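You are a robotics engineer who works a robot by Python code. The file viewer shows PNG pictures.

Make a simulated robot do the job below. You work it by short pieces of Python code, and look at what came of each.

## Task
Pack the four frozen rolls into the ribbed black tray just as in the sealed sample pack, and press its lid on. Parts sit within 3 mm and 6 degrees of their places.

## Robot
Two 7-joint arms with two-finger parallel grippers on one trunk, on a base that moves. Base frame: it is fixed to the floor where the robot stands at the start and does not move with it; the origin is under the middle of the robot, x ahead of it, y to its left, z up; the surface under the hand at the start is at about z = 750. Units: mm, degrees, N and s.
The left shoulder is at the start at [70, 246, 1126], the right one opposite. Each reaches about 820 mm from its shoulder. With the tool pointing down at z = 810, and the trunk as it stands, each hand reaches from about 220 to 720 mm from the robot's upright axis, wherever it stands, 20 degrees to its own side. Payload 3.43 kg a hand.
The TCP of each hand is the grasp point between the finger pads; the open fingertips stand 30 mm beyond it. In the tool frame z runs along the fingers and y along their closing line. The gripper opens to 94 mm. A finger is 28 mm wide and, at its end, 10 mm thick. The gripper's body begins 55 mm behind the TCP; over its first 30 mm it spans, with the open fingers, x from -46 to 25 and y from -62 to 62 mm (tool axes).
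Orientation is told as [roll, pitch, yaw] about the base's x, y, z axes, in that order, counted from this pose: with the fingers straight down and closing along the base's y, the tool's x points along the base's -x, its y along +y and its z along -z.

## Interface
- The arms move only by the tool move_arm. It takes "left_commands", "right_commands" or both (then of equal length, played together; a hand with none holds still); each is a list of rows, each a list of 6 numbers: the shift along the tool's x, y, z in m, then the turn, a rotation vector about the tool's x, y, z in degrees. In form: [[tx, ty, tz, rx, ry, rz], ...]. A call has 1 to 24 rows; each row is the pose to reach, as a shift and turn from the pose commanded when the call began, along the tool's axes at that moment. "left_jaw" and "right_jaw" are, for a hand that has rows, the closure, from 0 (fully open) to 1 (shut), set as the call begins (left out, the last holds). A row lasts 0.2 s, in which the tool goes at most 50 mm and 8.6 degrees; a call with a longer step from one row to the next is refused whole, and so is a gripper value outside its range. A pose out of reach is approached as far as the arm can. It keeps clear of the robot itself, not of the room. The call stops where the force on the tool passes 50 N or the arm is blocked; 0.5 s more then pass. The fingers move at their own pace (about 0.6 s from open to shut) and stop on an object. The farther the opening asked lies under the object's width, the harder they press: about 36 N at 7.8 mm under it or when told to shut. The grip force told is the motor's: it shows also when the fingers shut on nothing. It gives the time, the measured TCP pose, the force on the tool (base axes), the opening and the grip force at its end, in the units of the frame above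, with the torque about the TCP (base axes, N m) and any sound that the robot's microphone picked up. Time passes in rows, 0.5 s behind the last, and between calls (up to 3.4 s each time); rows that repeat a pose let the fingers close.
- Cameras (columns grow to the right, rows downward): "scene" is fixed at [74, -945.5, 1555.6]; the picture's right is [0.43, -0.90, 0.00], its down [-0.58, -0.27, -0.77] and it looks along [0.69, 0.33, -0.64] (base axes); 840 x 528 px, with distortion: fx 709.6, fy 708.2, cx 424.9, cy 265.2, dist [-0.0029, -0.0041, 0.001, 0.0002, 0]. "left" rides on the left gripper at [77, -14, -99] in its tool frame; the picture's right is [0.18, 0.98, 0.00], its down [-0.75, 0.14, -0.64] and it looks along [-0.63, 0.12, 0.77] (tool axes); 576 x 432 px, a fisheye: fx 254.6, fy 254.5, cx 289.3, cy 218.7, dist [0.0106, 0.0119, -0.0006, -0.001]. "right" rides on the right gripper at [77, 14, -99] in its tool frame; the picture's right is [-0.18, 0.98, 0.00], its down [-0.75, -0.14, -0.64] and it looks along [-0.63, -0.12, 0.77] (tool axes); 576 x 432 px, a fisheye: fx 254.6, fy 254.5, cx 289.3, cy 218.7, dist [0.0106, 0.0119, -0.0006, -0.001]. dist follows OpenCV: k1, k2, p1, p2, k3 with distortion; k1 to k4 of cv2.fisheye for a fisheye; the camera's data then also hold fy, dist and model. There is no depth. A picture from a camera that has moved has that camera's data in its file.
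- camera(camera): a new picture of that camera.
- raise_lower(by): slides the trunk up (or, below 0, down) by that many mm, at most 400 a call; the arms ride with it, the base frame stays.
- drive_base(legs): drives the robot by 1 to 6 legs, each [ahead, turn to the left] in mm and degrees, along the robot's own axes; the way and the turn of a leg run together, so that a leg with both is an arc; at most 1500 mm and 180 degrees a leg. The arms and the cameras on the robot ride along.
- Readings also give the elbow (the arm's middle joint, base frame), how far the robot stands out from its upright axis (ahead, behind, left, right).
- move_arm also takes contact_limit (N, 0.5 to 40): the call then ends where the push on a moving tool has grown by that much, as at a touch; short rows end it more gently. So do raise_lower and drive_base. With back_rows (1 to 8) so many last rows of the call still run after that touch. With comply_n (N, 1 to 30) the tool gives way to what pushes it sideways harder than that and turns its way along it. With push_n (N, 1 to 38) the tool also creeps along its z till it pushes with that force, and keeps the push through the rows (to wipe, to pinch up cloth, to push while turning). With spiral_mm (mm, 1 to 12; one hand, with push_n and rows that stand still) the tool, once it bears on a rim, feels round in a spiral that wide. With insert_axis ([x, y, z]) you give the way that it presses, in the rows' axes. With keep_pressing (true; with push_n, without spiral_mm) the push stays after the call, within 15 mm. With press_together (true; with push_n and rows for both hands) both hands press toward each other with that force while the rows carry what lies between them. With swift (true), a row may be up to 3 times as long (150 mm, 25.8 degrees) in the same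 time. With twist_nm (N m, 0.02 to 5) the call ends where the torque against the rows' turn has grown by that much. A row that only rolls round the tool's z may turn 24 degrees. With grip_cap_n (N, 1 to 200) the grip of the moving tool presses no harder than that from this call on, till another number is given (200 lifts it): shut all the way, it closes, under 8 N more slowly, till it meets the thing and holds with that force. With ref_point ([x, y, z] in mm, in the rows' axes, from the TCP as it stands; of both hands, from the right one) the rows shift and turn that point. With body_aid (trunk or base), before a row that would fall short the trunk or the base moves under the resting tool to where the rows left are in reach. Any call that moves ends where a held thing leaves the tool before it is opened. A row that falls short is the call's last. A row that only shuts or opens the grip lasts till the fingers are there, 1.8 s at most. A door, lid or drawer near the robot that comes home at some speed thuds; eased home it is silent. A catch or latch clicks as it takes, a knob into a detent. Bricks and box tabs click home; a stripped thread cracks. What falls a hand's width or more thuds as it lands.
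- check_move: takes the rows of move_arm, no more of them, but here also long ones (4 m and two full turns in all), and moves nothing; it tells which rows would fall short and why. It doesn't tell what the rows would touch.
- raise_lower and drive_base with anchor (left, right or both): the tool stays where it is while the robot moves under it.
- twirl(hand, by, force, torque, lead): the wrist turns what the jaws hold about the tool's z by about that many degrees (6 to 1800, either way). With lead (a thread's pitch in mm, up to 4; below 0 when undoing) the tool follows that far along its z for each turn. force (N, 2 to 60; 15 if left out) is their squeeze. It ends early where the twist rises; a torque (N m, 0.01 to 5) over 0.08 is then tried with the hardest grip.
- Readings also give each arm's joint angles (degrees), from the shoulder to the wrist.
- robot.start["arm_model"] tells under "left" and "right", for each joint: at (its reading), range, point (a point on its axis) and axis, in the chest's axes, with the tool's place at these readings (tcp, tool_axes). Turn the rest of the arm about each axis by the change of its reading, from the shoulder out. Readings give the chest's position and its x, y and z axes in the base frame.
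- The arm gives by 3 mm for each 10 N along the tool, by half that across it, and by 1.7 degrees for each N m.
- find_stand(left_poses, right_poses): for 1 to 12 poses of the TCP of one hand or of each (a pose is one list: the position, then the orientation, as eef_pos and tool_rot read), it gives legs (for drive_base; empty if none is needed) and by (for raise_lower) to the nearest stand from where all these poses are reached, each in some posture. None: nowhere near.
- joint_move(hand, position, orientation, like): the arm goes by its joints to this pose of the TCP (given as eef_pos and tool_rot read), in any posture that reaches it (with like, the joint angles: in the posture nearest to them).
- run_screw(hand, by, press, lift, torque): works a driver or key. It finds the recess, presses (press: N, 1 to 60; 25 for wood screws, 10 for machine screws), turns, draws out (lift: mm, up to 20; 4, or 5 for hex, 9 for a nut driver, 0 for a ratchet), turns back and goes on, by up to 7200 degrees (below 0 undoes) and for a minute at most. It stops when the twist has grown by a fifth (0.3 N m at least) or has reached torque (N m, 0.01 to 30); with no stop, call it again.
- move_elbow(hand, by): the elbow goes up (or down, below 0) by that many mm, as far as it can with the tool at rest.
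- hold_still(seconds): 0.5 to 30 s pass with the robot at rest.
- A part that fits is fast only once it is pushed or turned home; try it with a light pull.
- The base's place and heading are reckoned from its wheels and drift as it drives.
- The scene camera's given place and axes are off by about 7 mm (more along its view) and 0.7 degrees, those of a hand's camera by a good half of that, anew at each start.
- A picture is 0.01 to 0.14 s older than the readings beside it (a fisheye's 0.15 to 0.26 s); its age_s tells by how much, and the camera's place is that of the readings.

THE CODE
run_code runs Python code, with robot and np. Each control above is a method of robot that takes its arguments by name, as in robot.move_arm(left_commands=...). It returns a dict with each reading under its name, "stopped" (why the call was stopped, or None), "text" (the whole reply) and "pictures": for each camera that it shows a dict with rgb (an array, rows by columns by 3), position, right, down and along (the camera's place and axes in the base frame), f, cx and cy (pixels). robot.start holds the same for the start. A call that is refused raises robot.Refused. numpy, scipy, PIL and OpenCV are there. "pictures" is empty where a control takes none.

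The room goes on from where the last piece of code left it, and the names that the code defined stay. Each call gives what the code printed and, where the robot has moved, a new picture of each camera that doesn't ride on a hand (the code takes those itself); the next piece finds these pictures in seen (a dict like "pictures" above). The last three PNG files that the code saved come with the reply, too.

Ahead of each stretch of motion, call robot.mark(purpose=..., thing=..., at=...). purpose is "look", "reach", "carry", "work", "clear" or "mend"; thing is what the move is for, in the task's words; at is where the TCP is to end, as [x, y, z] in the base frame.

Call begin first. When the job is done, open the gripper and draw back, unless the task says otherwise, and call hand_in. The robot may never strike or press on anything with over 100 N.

Request:
begin()

```text
The code runs in /workdir/runs/start0.
t: 0.0
left_eef_pos: [423.1, -17.5, 1004.2]
left_tool_rot: [0.0, 0.1, 0.0]
left_wrist_force: [-0.3, 0.6, -0.6]
left_wrist_torque: [-0.03, 0.03, 0.0]
left_finger_gap: 94.1
left_finger_force: 0.1
left_joint angles: [122.2, 14.8, 69.0, 100.5, 93.5, 88.7, -130.2]
left_elbow: [317.5, 293.6, 1268.4]
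right_eef_pos: [219.0, -695.0, 1059.6]
right_tool_rot: [-0.1, 0.0, 0.0]
right_wrist_force: [-0.1, 0.2, -0.3]
right_wrist_torque: [0.01, 0.0, 0.01]
right_finger_gap: 94.0
right_finger_force: 0.1
right_joint angles: [166.0, 24.3, -71.6, 88.7, 27.9, -75.7, -54.8]
right_elbow: [137.6, -390.7, 1366.9]
trunk travel left (down, up): [-706.0, 134.0]
robot x, y, heading: [-2.2, 1.0, -0.3]
stands out: [484.0, 272.0, 357.0, 757.0]
chest position: [0.4, 0.2, 1125.7]
chest axes: [[1.0, 0.0, -0.0001], [0.0, 1.0, 0.0002], [0.0001, -0.0002, 1.0]]
at 0 s; pictures: scene
```

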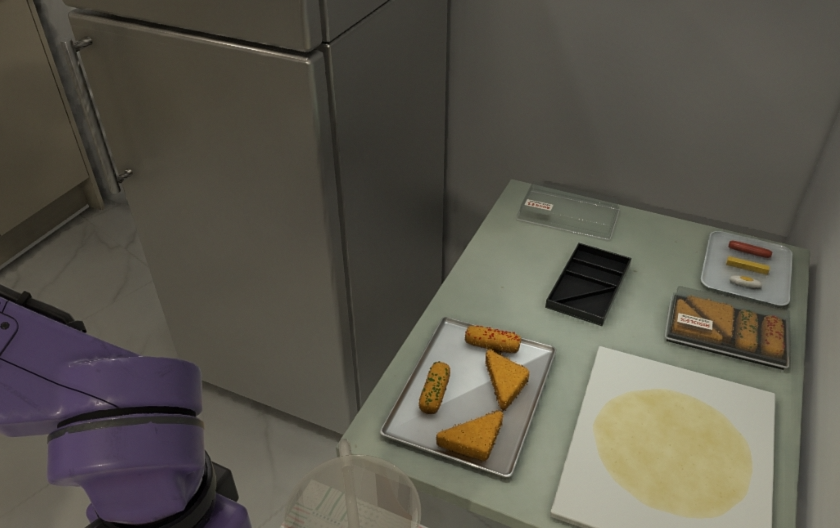

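```python
from PIL import Image
import cv2
print(robot.start.keys())
for k,v in robot.start.items():
    if k not in ('pictures','text'): print(k,v)
sc=robot.start['pictures']['scene']
print({k:v for k,v in sc.items() if k!='rgb'})
im=Image.fromarray(sc['rgb'])
im.crop((360,160,840,528)).resize((1440,1104),Image.LANCZOS).save('a.png')
L=robot.camera(camera='left'); R=robot.camera(camera='right')
print(L.keys())
pl=L['pictures']['left']; pr=R['pictures']['right']
print({k:v for k,v in pl.items() if k!='rgb'})
print({k:v for k,v in pr.items() if k!='rgb'})
Image.fromarray(pl['rgb']).resize((1152,864),Image.LANCZOS).save('l.png')
Image.fromarray(pr['rgb']).resize((1152,864),Image.LANCZOS).save('r.png')
```

```text
dict_keys(['stopped', 'text', 't', 'left_eef_pos', 'left_tool_rot', 'left_wrist_force', 'left_wrist_torque', 'left_finger_gap', 'left_finger_force', 'left_joint angles', 'left_elbow', 'right_eef_pos', 'right_tool_rot', 'right_wrist_force', 'right_wrist_torque', 'right_finger_gap', 'right_finger_force', 'right_joint angles', 'right_elbow', 'trunk travel left (down, up)', 'robot x, y, heading', 'stands out', 'chest position', 'chest axes', 'pictures', 'arm_model'])
stopped None
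t 0.0
left_eef_pos [423.1, -17.5, 1004.2]
left_tool_rot [0.0, 0.1, 0.0]
left_wrist_force [-0.3, 0.6, -0.6]
left_wrist_torque [-0.03, 0.03, 0.0]
left_finger_gap 94.1
left_finger_force 0.1
left_joint angles [122.2, 14.8, 69.0, 100.5, 93.5, 88.7, -130.2]
left_elbow [317.5, 293.6, 1268.4]
right_eef_pos [219.0, -695.0, 1059.6]
right_tool_rot [-0.1, 0.0, 0.0]
right_wrist_force [-0.1, 0.2, -0.3]
right_wrist_torque [0.01, 0.0, 0.01]
right_finger_gap 94.0
right_finger_force 0.1
right_joint angles [166.0, 24.3, -71.6, 88.7, 27.9, -75.7, -54.8]
right_elbow [137.6, -390.7, 1366.9]
trunk travel left (down, up) [-706.0, 134.0]
robot x, y, heading [-2.2, 1.0, -0.3]
stands out [484.0, 272.0, 357.0, 757.0]
chest position [0.4, 0.2, 1125.7]
chest axes [[1.0, 0.0, -0.0001], [0.0, 1.0, 0.0002], [0.0001, -0.0002, 1.0]]
arm_model {'left': {'at': [122.23, 14.76, 69.0, 100.52, 93.47, 88.67, -130.22], 'range': [[-66.0, 170.0], [-23.0, 147.0], [-147.0, 147.0], [2.0, 144.0], [-164.0, 164.0], [-164.0, 164.0], [-172.0, 172.0]], 'point': [[69.9, 177.3, 0.0], [69.9, 246.5, 0.0], [140.9, 268.7, 44.8], [318.4, 293.5, 144.1], [369.6, 196.1, 129.6], [423.4, -16.4, 68.8], [423.4, -16.4, 13.8]], 'axis': [[0.0, -1.0, 0.0002], [-0.5334, 0.0002, 0.8459], [-0.818, -0.2548, -0.5157], [0.4207, 0.3464, -0.8384], [-0.2365, 0.9341, 0.2673], [0.6608, 0.5595, 0.5003], [-0.0003, 0.0002, 1.0]], 'slides': [False, False, False, False, False, False, False], 'tcp': [423.5, -16.4, -121.2], 'tool_axes': [[-1.0, -0.0005, -0.0003], [-0.0005, 1.0, -0.0002], [0.0003, -0.0002, -1.0]]}, 'right': {'at': [166.01, 24.25, -71.6, 88.72, 27.87, -75.74, -54.82], 'range': [[-66.0, 170.0], [-23.0, 147.0], [-147.0, 147.0], [2.0, 144.0], [-164.0, 164.0], [-164.0, 164.0], [-172.0, 172.0]], 'point': [[69.9, -176.8, 0.1], [69.9, -246.0, 0.1], [89.0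, -281.7, 77.0], [140.0, -390.6, 242.8], [169.6, -495.7, 222.9], [218.9, -694.6, 124.1], [218.9, -694.6, 69.1]], 'axis': [[0.0, -1.0, 0.0002], [0.9704, -0.0001, -0.2417], [0.2204, -0.4106, 0.8848], [0.9521, 0.2877, -0.1036], [0.2169, -0.8742, -0.4344], [-0.7076, -0.4992, -0.5002], [0.0002, -0.0004, -1.0]], 'slides': [False, False, False, False, False, False, False], 'tcp': [219.0, -694.6, -65.9], 'tool_axes': [[-1.0, 0.0, -0.0002], [0.0, 1.0, -0.0004], [0.0002, -0.0004, -1.0]]}}
{'position': array([  74. , -945.5, 1555.6]), 'right': array([ 0.4266, -0.9044,  0.    ]), 'down': array([-0.5815, -0.2743, -0.7659]), 'along': array([ 0.6927,  0.3267, -0.6429]), 'f': 709.6, 'cx': 424.9, 'cy': 265.2, 'fy': 708.2, 'dist': array([-0.0029, -0.0041,  0.001 ,  0.0002,  0.    ]), 'model': 'radial', 'age_s': 0.026}
dict_keys(['stopped', 'text', 'taken', 'pictures'])
{'position': array([ 347.3,  -31.6, 1103.8]), 'right': array([-1.832e-01,  9.831e-01,  8.000e-04]), 'down': array([0.7529, 0.1398, 0.643 ]), 'along': array([ 0.6321,  0.1184, -0.7658]), 'f': 254.6, 'cx': 289.3, 'cy': 218.7, 'fy': 254.5, 'dist': array([ 0.0106,  0.0119, -0.0006, -0.001 ]), 'model': 'fisheye', 'age_s': 0.208}
{'position': array([ 141.8, -681.4, 1158.9]), 'right': array([0.1853, 0.9827, 0.0014]), 'down': array([ 0.7529, -0.1429,  0.6424]), 'along': array([ 0.6315, -0.1179, -0.7664]), 'f': 254.6, 'cx': 289.3, 'cy': 218.7, 'fy': 254.5, 'dist': array([ 0.0106,  0.0119, -0.0006, -0.001 ]), 'model': 'fisheye', 'age_s': 0.168}
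at 0 s; pictures: a.png, l.png, r.png
```

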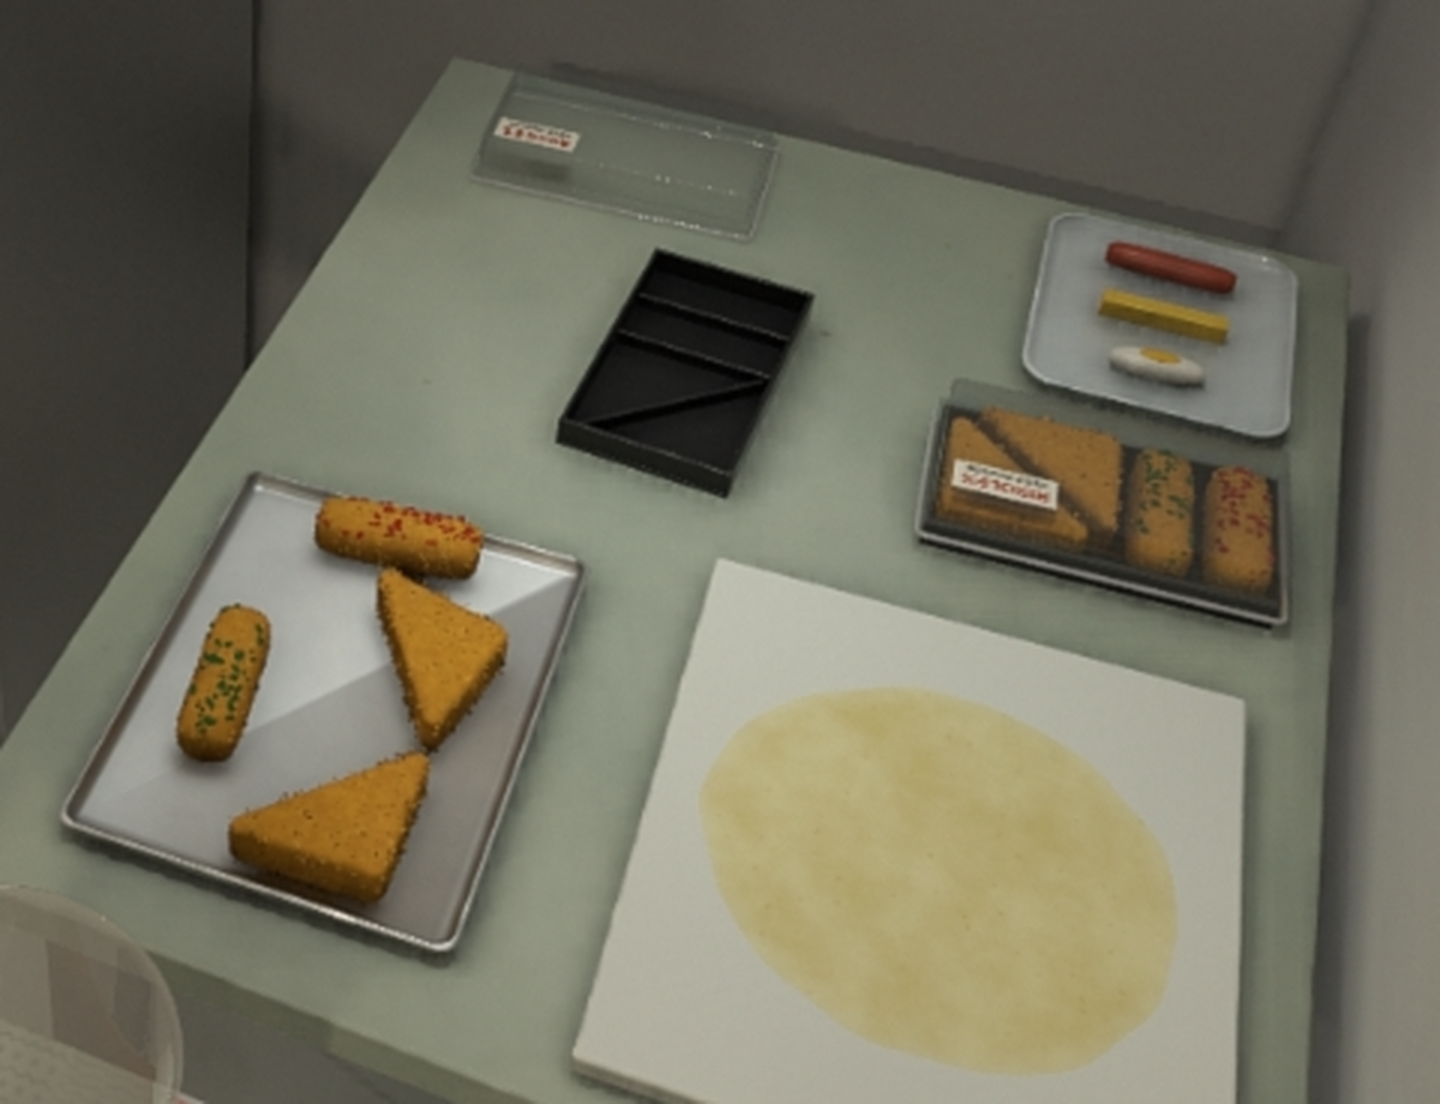

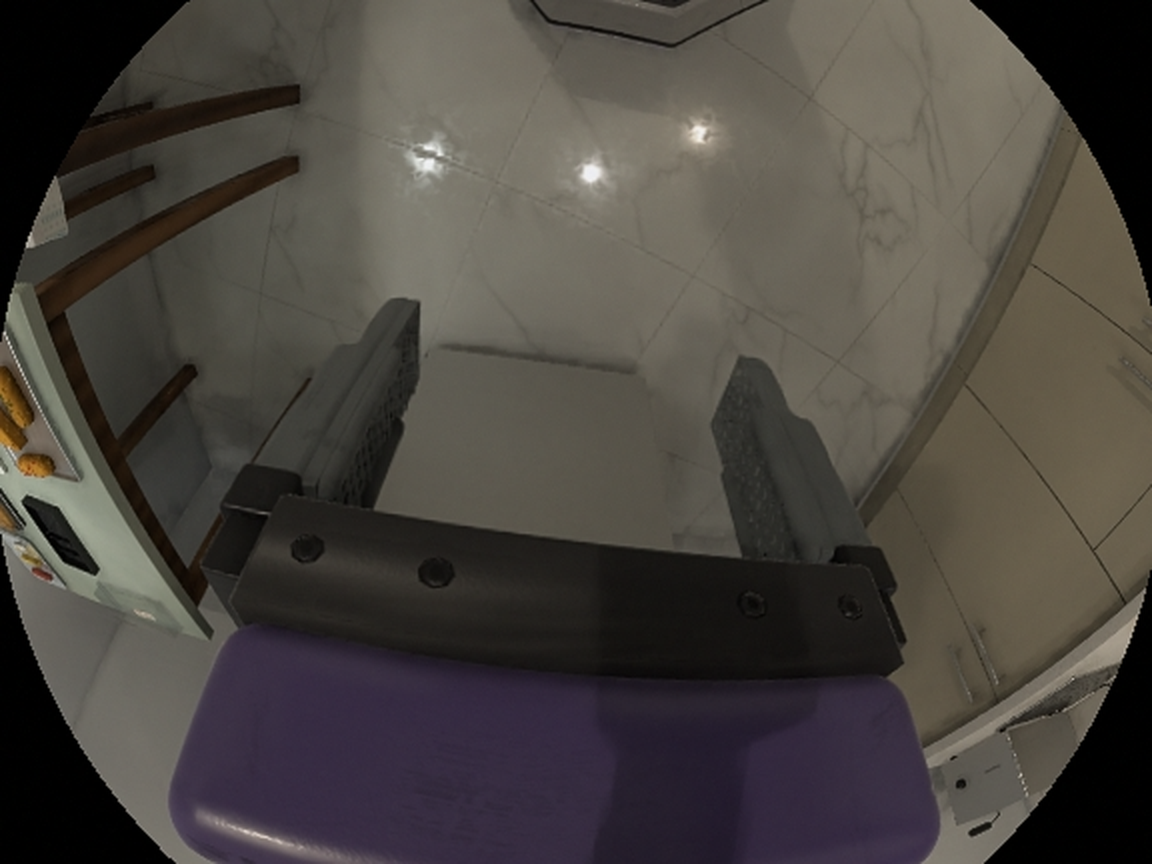

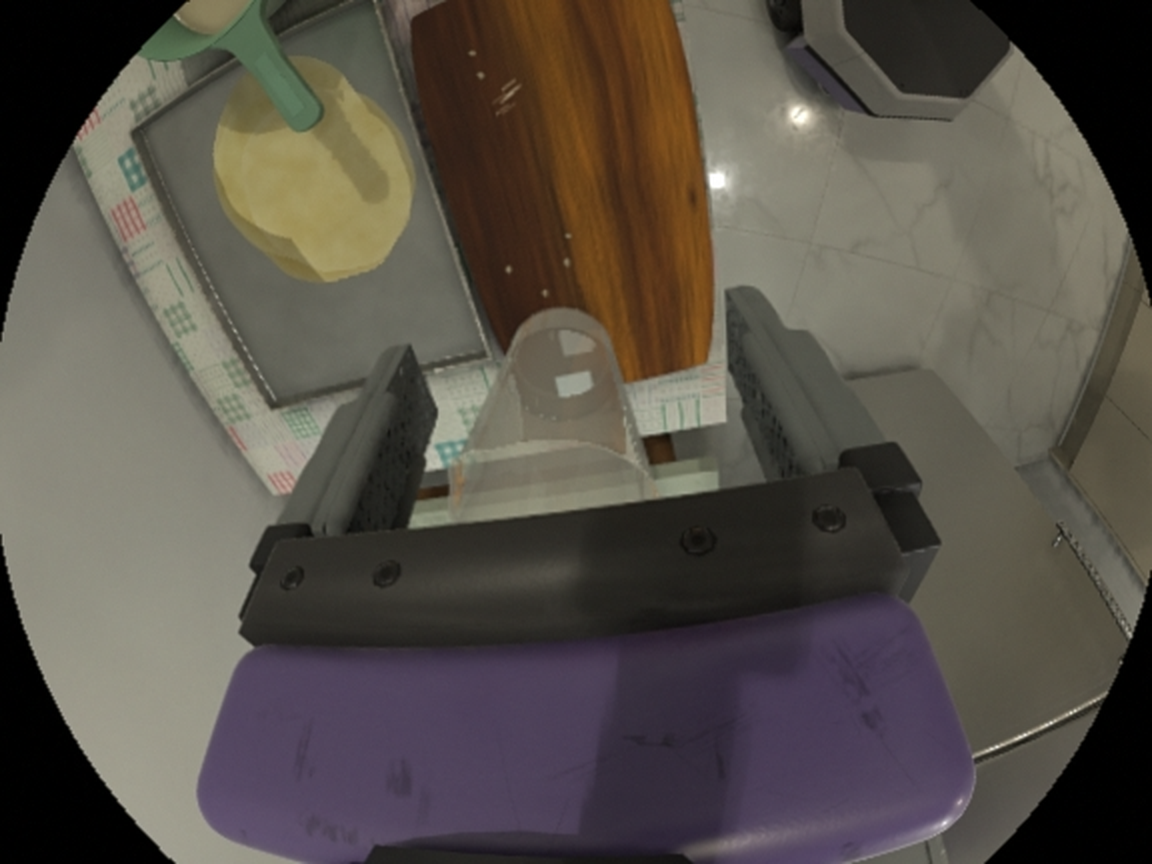

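```python
def ray(p,u,v):
    K=np.array([[p['f'],0,p['cx']],[0,p['fy'],p['cy']],[0,0,1]])
    pt=np.array([[[u,v]]],float)
    if p['model']=='fisheye':
        xd=(u-p['cx'])/p['f']; yd=(v-p['cy'])/p['fy']; td=np.hypot(xd,yd); k=p['dist']
        t=td
        for _ in range(20):
            t=td/(1+k[0]*t**2+k[1]*t**4+k[2]*t**6+k[3]*t**8)
        s=np.sin(t)/max(td,1e-9)
        d=np.array(p['right'])*xd*s+np.array(p['down'])*yd*s+np.array(p['along'])*np.cos(t)
    else:
        x,y=cv2.undistortPoints(pt,K,np.array(p['dist']))[0,0]
        d=np.array(p['right'])*x+np.array(p['down'])*y+np.array(p['along'])
    return d/np.linalg.norm(d)
def atz(p,u,v,z):
    d=ray(p,u,v); o=np.array(p['position']); return o+d*(z-o[2])/d[2]
def proj(p,P):
    P=np.atleast_2d(np.array(P,float))-np.array(p['position'])
    X=P@np.array(p['right']);Y=P@np.array(p['down']);Z=P@np.array(p['along'])
    k=p['dist']
    if p['model']=='fisheye':
        r=np.hypot(X,Y); t=np.arctan2(r,Z); td=t*(1+k[0]*t**2+k[1]*t**4+k[2]*t**6+k[3]*t**8)
        x=X/np.maximum(r,1e-9)*td;y=Y/np.maximum(r,1e-9)*td
    else:
        a=X/Z;b=Y/Z;r2=a*a+b*b;rad=1+k[0]*r2+k[1]*r2**2+k[4]*r2**3
        x=a*rad+2*k[2]*a*b+k[3]*(r2+2*a*a);y=b*rad+k[2]*(r2+2*b*b)+2*k[3]*a*b
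    return np.stack([x*p['f']+p['cx'],y*p['fy']+p['cy']],1)
def tri(obs):
    A=np.zeros((3,3));b=np.zeros(3)
    for p,u,v in obs:
        d=ray(p,u,v);M=np.eye(3)-np.outer(d,d);A+=M;b+=M@np.array(p['position'])
    X=np.linalg.solve(A,b)
    res=[np.linalg.norm(np.cross(X-np.array(p['position']),ray(p,u,v))) for p,u,v in obs]
    return X,res
def crop(p,box,s,name,gam=1.0,grid=10):
    im=Image.fromarray(p['rgb']).crop(box).resize(((box[2]-box[0])*s,(box[3]-box[1])*s),Image.BICUBIC)
    a=np.array(im)
    if gam!=1: a=(255*(a/255.)**gam).astype(np.uint8)
    a=np.ascontiguousarray(a)
    if grid:
        for u in range((box[0]//grid+1)*grid,box[2],grid):
            x=int((u-box[0]+.5)*s); cv2.line(a,(x,0),(x,8),(255,255,0),1)
            if u%(2*grid)==0: cv2.putText(a,str(u),(x-12,20),0,0.4,(255,255,0),1)
        for v in range((box[1]//grid+1)*grid,box[3],grid):
            y=int((v-box[1]+.5)*s); cv2.line(a,(0,y),(8,y),(255,255,0),1)
            if v%(2*grid)==0: cv2.putText(a,str(v),(10,y+4),0,0.4,(255,255,0),1)
    if name: Image.fromarray(a).save(name)
    return a
np.set_printoptions(precision=1,suppress=True)
for n,(u,v) in dict(tabFL=(511,179),tabFR=(810,249),tabNL=(341,439),tray=(589,283),lid=(570,212),sample=(728,330),red=(492,338),green=(434,387),t1=(508,377),t2=(473,438)).items():
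    print(n,atz(sc,u,v,750), proj(pl,atz(sc,u,v,750)),proj(pr,atz(sc,u,v,750)))
crop(pl,(0,130,130,330),6,'l.png')
crop(sc,(500,165,660,335),7,'a.png',0.6)
crop(sc,(655,275,805,380),8,'b.png',0.7)
```

```text
tabFL [1269.  -578.6  750. ] [[109.6 317.8]] [[358.8 346.9]]
tabFR [ 1282.7 -1149.4   750. ] [[ 20.5 286.5]] [[237.4 356.8]]
tabNL [ 558.5 -590.3  750. ] [[ 20.5 151.7]] [[362.  235.3]]
tray [1019.1 -810.8  750. ] [[ 38.5 266.4]] [[298.7 331.1]]
lid [1207.7 -722.   750. ] [[ 75.8 301.3]] [[326.1 346.4]]
sample [ 1002.8 -1041.3   750. ] [[  2.6 250.8]] [[238.5 332.7]]
red [ 825.6 -707.7  750. ] [[ 32.1 231.7]] [[322.1 302.2]]
green [ 696.2 -666.8  750. ] [[ 22.4 197.9]] [[333.  275.9]]
t1 [ 760.6 -758.2  750. ] [[ 13.7 212.4]] [[302.7 293. ]]
t2 [ 637.  -752.7  750. ] [[ -2.1 176.6]] [[297.7 266.4]]
at 0 s; pictures: l.png, a.png, b.png
```

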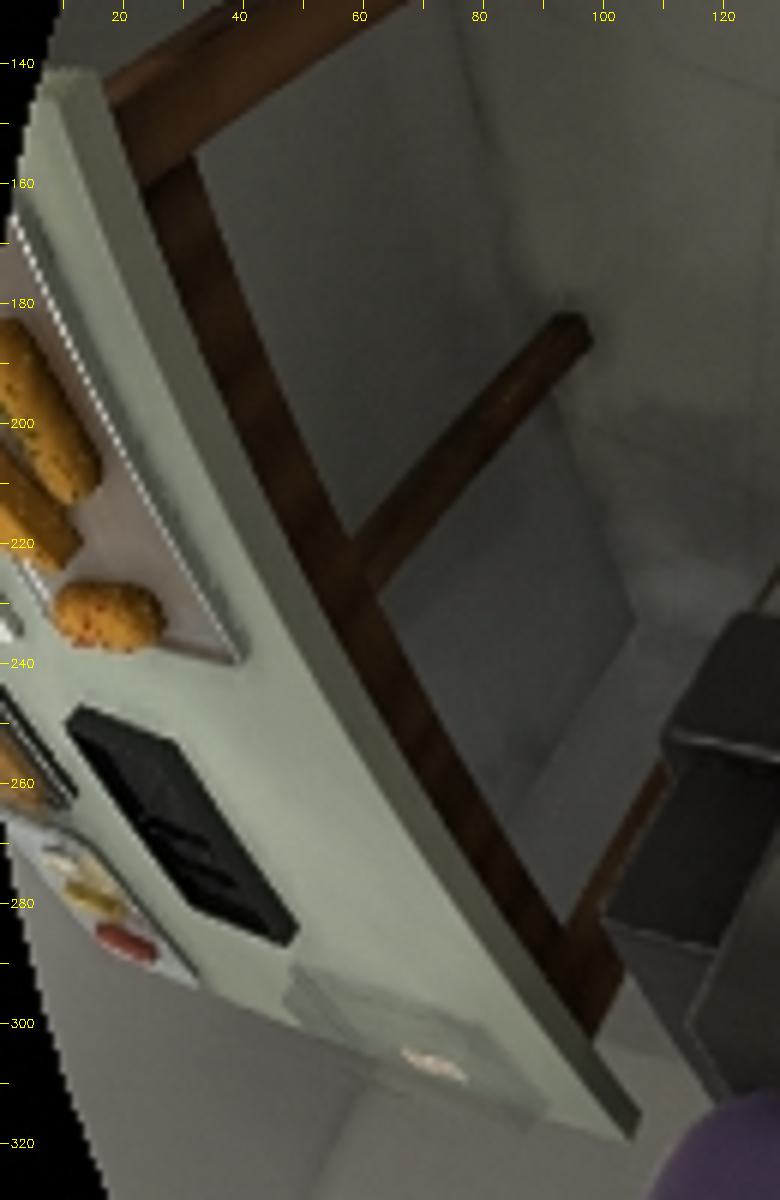

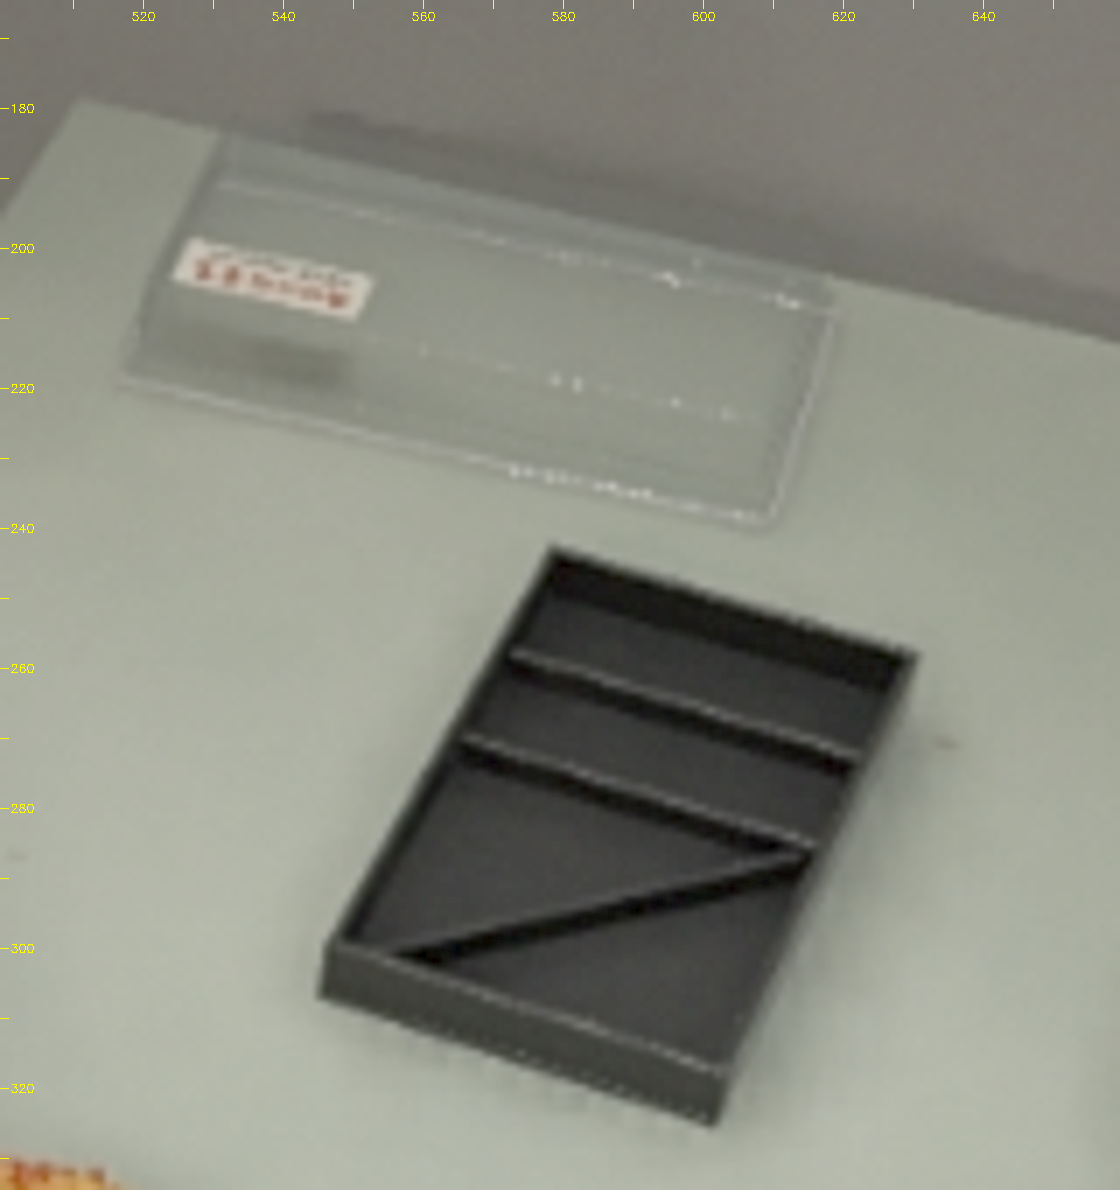

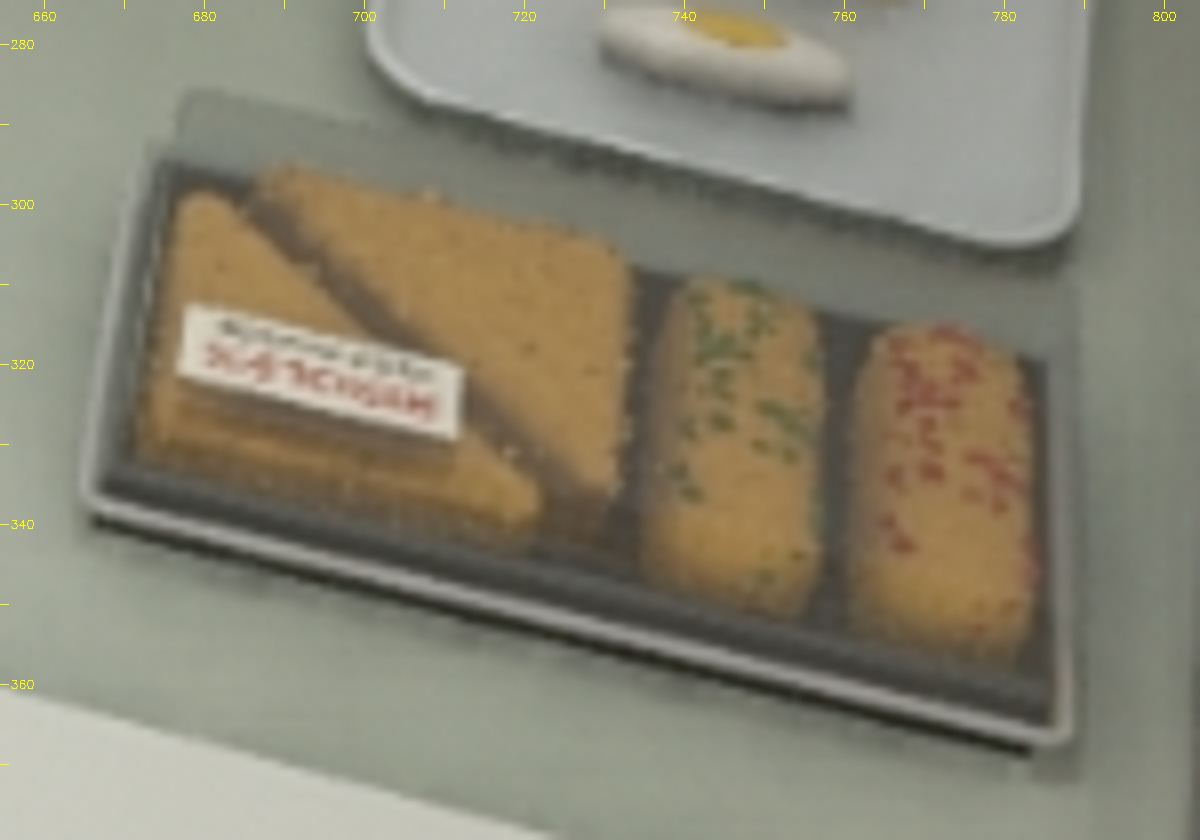

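```python
for n,(a,b) in dict(tabFL=((510.5,178.5),(104.5,319.2)),tabNL=((341,439),(6.5,142)),trayFLtop=((578.2,242.5),(47,287)),trayNLb=((545,306.5),(28.5,253)),trayNRb=((602,325.5),(13,247)),trayNRt=((603.3,317.5),(10.3,250)),sheetFL=((444,318),(40,239.5)),label=((538.5,204.3),(71.8,307)),saus=((750,248),(21,286.5)),red=((492,338),(17.5,232))).items():
    print(n,*tri([(sc,*a),(pl,*b)]))
# floor points
for n,uv in dict(frA=(215,173),frB=(320,186),leg1=(149,82),leg2=(149,47),leg3=(96,185),cab1=(430,252),cab2=(532,60),base1=(337,23),base2=(272,11)).items():
    print(n,atz(pl,*uv,0))
for n,uv in dict(frB=(465,185),cab=(530,230),b1=(478,58),b2=(432,55),b3=(400,22)).items():
    print(n,atz(pr,*uv,0))
for n,uv in dict(t2corner=(363,211),t2b=(340,0),jug=(282,180),t2c=(136,247)).items():
    print(n,atz(pr,*uv,750))
crop(sc,(370,300,570,490),6,'a.png',0.8)
crop(sc,(0,0,520,528),2,'b.png',0.6,20)
```

```text
tabFL [1244.8 -584.6  769.4] [np.float64(1.8889974833718781), np.float64(1.8889974833716467)]
tabNL [ 531.9 -603.5  775.7] [np.float64(9.586299099779861), np.float64(9.58629909977989)]
trayFLtop [1073.3 -771.   788.9] [np.float64(1.7992893056281347), np.float64(1.7992893056284416)]
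trayNLb [ 908.1 -765.5  773.1] [np.float64(1.4874412479033843), np.float64(1.487441247903499)]
trayNRb [ 907.3 -859.   771.1] [np.float64(1.8522600851263988), np.float64(1.8522600851261959)]
trayNRt [ 906.6 -858.4  787.4] [np.float64(0.7170743297580324), np.float64(0.7170743297578478)]
sheetFL [ 809.4 -632.   778.6] [np.float64(1.4219906562936238), np.float64(1.4219906562933775)]
label [1140.  -675.   801.3] [np.float64(3.4669649274038337), np.float64(3.466964927403416)]
saus [ 1197.9 -1046.2   779.9] [np.float64(1.279937483796216), np.float64(1.279937483796338)]
red [ 791.4 -718.7  788.7] [np.float64(1.3654990317381581), np.float64(1.3654990317382953)]
frA [1028.9 -288.1    0. ]
frB [1012.9  254.4    0. ]
leg1 [ 583.7 -628.9    0. ]
leg2 [ 421.4 -629.9    0. ]
leg3 [ 1209.1 -1082.9     0. ]
cab1 [1381.6 1194.5    0. ]
cab2 [ -29.9 1181.     0. ]
base1 [236.6 139.3   0. ]
base2 [ 240.4 -118.6    0. ]
frB [1031.2  272.     0. ]
cab [1626.1 1224.3    0. ]
b1 [261.3 236.2   0. ]
b2 [258.6 -38.    0. ]
b3 [ 106.  -191.2    0. ]
t2corner [ 486.8 -588.3  750. ]
t2b [  90.8 -597.4  750. ]
jug [ 383.3 -740.2  750. ]
t2c [  499.3 -1164.1   750. ]
at 0 s; pictures: a.png, b.png
```

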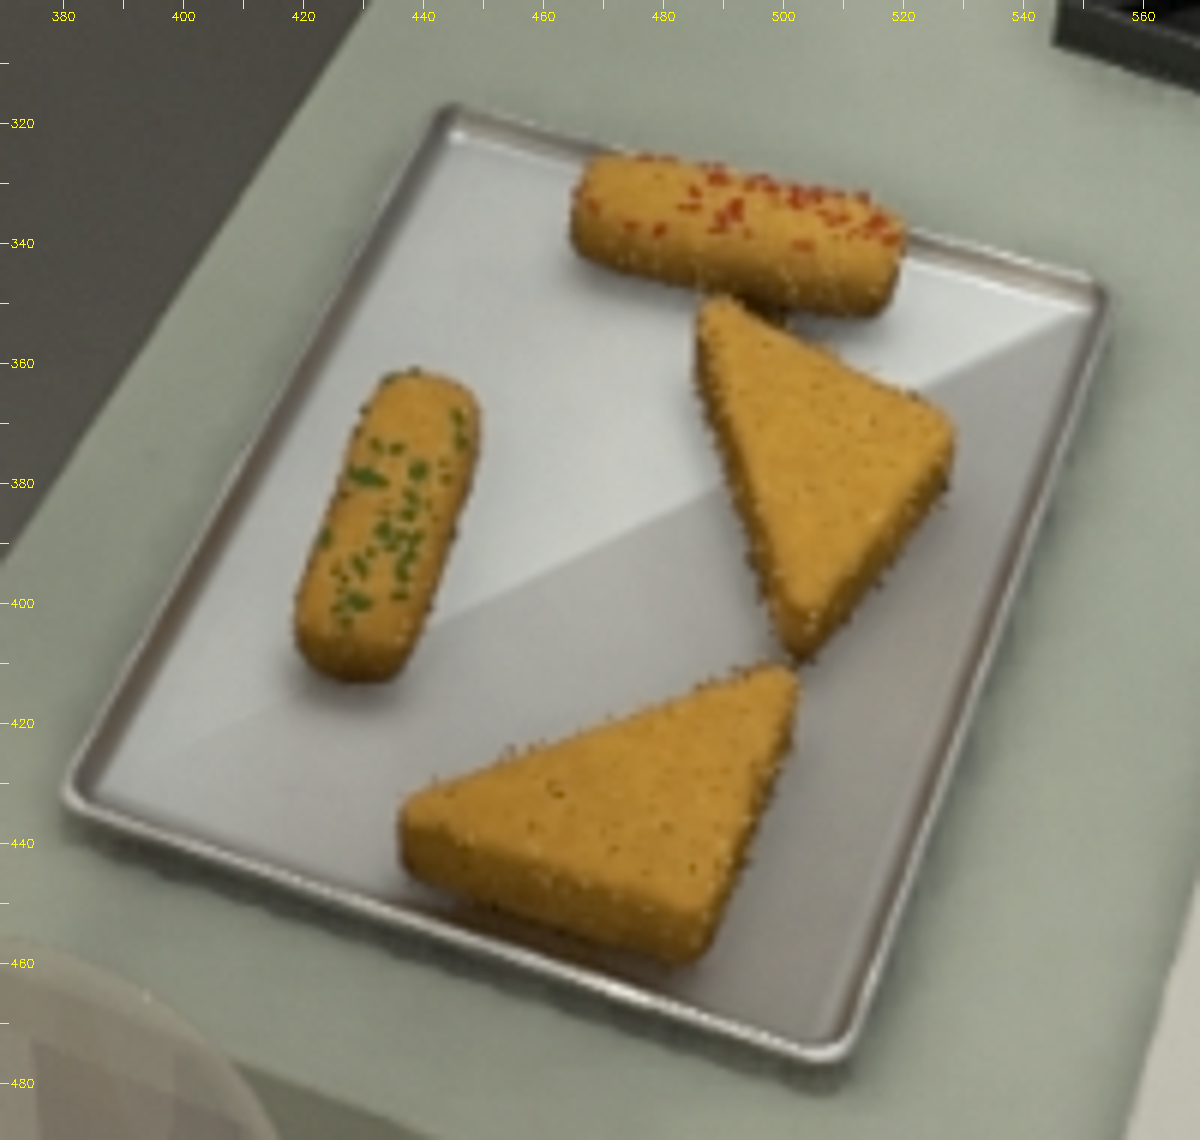

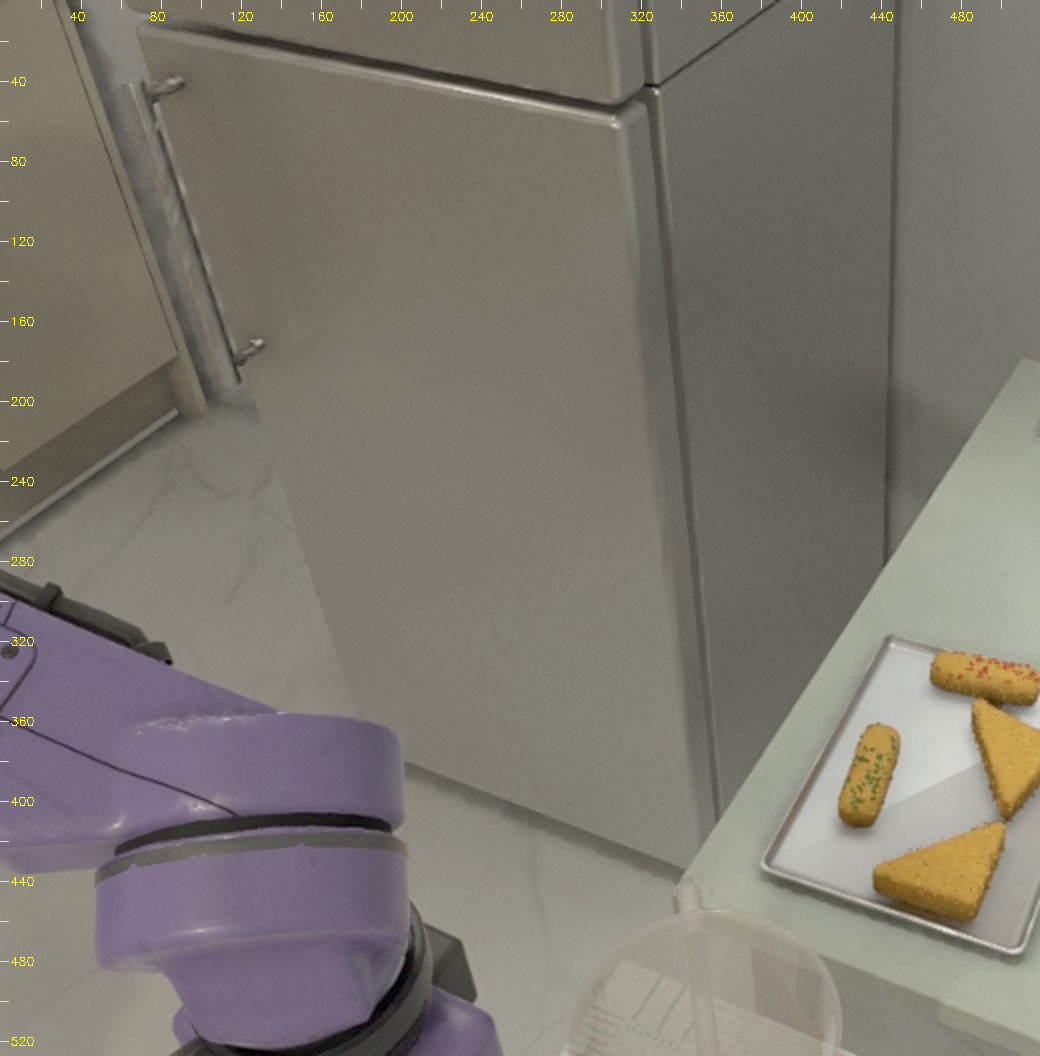

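```python
def poly(p,pts,z,name=''):
    P=np.array([atz(p,u,v,z) for u,v in pts])
    print(name,'centre',P.mean(0)); 
    for i in range(len(P)):
        d=P[(i+1)%len(P)]-P[i]
        print('   ',P[i],'len %.1f ang %.1f'%(np.linalg.norm(d),np.degrees(np.arctan2(d[1],d[0]))))
    return P
poly(sc,[(516.3,219),(609.8,239.7),(619,208.5),(529.5,190.3)],772,'lid base')
poly(sc,[(546,298.3),(603.3,317.5),(630.8,257.7),(578.2,242.5)],788,'tray top')
poly(sc,[(664,337),(788.5,368),(789.5,316),(672.5,292)],785,'sample flange')
poly(sc,[(676.5,285),(789.5,309.5)],812,'sample top')
poly(sc,[(677.5,312.5),(712.5,320.2),(711.8,329.7),(676.5,321.3)],812,'sample label')
poly(sc,[(526.5,198.5),(553,203.8),(550.5,210.3),(524,204.5)],801,'lid label')
poly(sc,[(436,433),(487,453),(501,410)],792,'t2')
poly(sc,[(487,349),(503,402),(528,370)],792,'t1')
poly(sc,[(465,333),(520,343)],785,'red')
poly(sc,[(441,363),(427,411)],785,'green')
print(tri([(sc,352,512),(pr,276,255)]))
crop(sc,(505,170,635,250),10,'a.png',1.0)
a=np.array(Image.open('a.png')).astype(float); a=np.clip((a-70)*3,0,255).astype(np.uint8); Image.fromarray(a).save('a.png')
a=crop(pl,(30,275,110,330),14,None).astype(float); a=np.clip((a-90)*3,0,255).astype(np.uint8); Image.fromarray(a).save('b.png')
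```

```text
lid base centre [1169.5 -726.4  772. ]
    [1112.3 -644.   772. ] len 173.4 ang -85.9
    [1124.5 -817.   772. ] len 103.3 ang 4.4
    [1227.6 -809.1  772. ] len 174.3 ang 94.6
    [1213.6 -635.3  772. ] len 101.7 ang -175.1
tray top centre [ 988.6 -814.9  788. ]
    [ 909.1 -765.   788. ] len 93.7 ang -92.6
    [ 904.9 -858.7  788. ] len 164.2 ang -1.9
    [1068.9 -864.3  788. ] len 92.7 ang 88.4
    [1071.5 -771.6  788. ] len 162.6 ang 177.7
sample flange centre [  968.7 -1035.6   785. ]
    [ 905.7 -951.7  785. ] len 175.0 ang -85.5
    [  919.4 -1126.1   785. ] len 116.2 ang 3.1
    [ 1035.4 -1119.9   785. ] len 176.5 ang 96.9
    [1014.2 -944.7  785. ] len 108.7 ang -176.3
sample top centre [ 1008.8 -1030.1   812. ]
    [1000.7 -947.4  812. ] len 166.2 ang -84.4
    [ 1016.9 -1112.8   812. ] len 166.2 ang 95.6
sample label centre [ 929.9 -986.2  812. ]
    [ 937.4 -960.   812. ] len 50.5 ang -83.9
    [  942.9 -1010.3   812. ] len 21.2 ang -174.7
    [  921.7 -1012.3   812. ] len 50.4 ang 94.9
    [ 917.5 -962.1  812. ] len 20.1 ang 5.9
lid label centre [1134.8 -676.6  801. ]
    [1143.1 -650.6  801. ] len 50.0 ang -84.8
    [1147.6 -700.4  801. ] len 21.9 ang -174.5
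    [1125.8 -702.5  801. ] len 49.8 ang 93.7
    [1122.7 -652.8  801. ] len 20.6 ang 6.1
t2 centre [ 618.  -761.1  792. ]
    [ 594.3 -716.1  792. ] len 71.5 ang -90.3
    [ 593.9 -787.6  792. ] len 72.4 ang 6.4
    [ 665.8 -779.6  792. ] len 95.6 ang 138.4
t1 centre [ 730.5 -762.7  792. ]
    [ 762.4 -721.5  792. ] len 99.6 ang -146.0
    [ 679.8 -777.2  792. ] len 70.4 ang -9.8
    [ 749.2 -789.2  792. ] len 68.9 ang 79.0
red centre [ 793.3 -718.4  785. ]
    [ 785.4 -677.2  785. ] len 83.9 ang -79.2
    [ 801.1 -759.6  785. ] len 83.9 ang 100.8
green centre [ 670.6 -678.6  785. ]
    [ 714.4 -669.3  785. ] len 89.5 ang -168.0
    [ 626.8 -687.9  785. ] len 89.5 ang 12.0
(array([ 363.2, -736. ,  958.9]), [np.float64(4.076596971550435), np.float64(4.076596971550488)])
at 0 s; pictures: a.png, b.png
```

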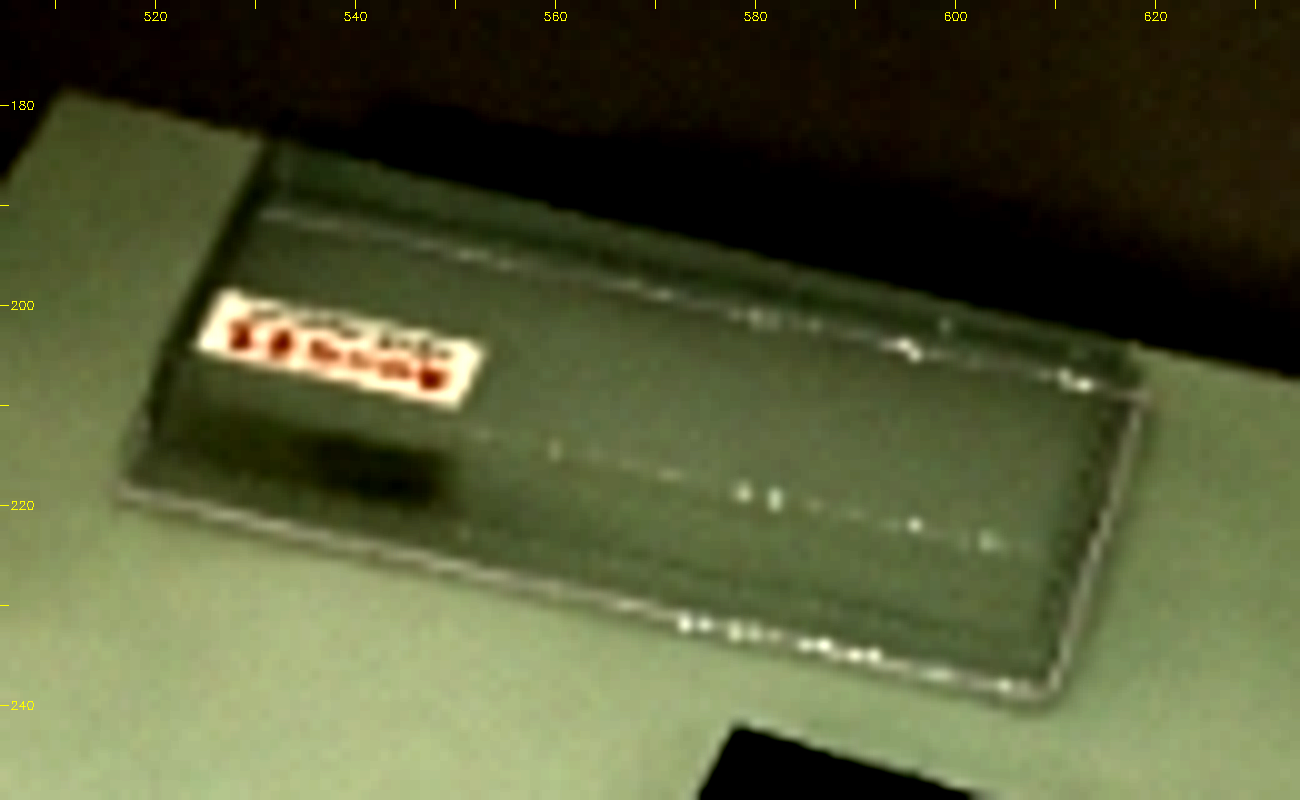

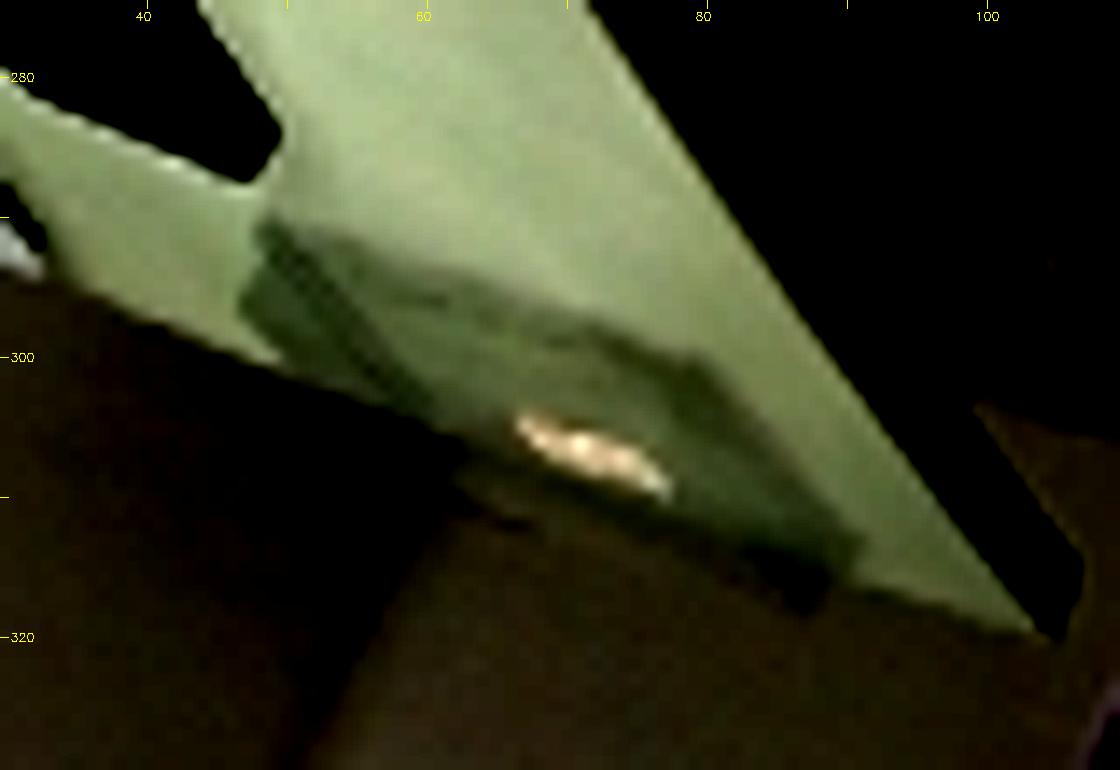

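```python
def snap(cam,n=1):
    ims=[]
    for i in range(n):
        p=robot.camera(camera=cam)['pictures'][cam]; ims.append(p['rgb'].astype(np.float32))
    p=dict(p); p['f32']=np.mean(ims,0); p['rgb']=np.clip(p['f32']+.5,0,255).astype(np.uint8)
    p['sd']=float(np.std(ims,0).mean())
    return p
def crop2(p,box,s,name=None,lo=0,hi=255,gam=1.0,grid=10,polys=(),pts=()):
    f=p.get('f32',p['rgb'].astype(np.float32))[box[1]:box[3],box[0]:box[2]]
    a=cv2.resize(f,None,fx=s,fy=s,interpolation=cv2.INTER_CUBIC)
    a=np.ascontiguousarray((255*np.clip((a-lo)/(hi-lo),0,1)**gam).astype(np.uint8))
    if grid:
        for u in range((box[0]//grid+1)*grid,box[2],grid):
            x=int((u-box[0]+.5)*s); cv2.line(a,(x,0),(x,8),(255,255,0),1)
            if u%(2*grid)==0: cv2.putText(a,str(u),(x-12,20),0,0.4,(255,255,0),1)
        for v in range((box[1]//grid+1)*grid,box[3],grid):
            y=int((v-box[1]+.5)*s); cv2.line(a,(0,y),(8,y),(255,255,0),1)
            if v%(2*grid)==0: cv2.putText(a,str(v),(10,y+4),0,0.4,(255,255,0),1)
    cols=[(255,0,0),(0,255,255),(255,0,255),(0,255,0),(80,120,255),(255,255,255)]
    for j,P in enumerate(polys):
        P=np.array(P,float); Q=np.concatenate([np.linspace(P[i],P[(i+1)%len(P)],12) for i in range(len(P))])
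        uv=(proj(p,Q)-np.array(box[:2])+.5)*s
        cv2.polylines(a,[(uv*16).astype(np.int32)],False,cols[j%6],1,cv2.LINE_AA,4)
    for P in pts:
        uv=(proj(p,P)[0]-np.array(box[:2])+.5)*s
        cv2.circle(a,(int(uv[0]),int(uv[1])),3,(255,0,0),1)
    if name: Image.fromarray(a).save(name)
    return a
S0=snap('scene',16); print(S0['sd'])
L0=snap('left',16); print(L0['sd'])
_=crop2(S0,(505,165,635,250),10,'a.png',60,150)
_=crop2(S0,(655,275,805,380),9,'b.png',20,150)
_=crop2(L0,(30,275,110,330),14,'c.png',80,170)
```

```text
0.7286955714225769
3.9920294284820557
at 0 s; pictures: a.png, b.png, c.png
```

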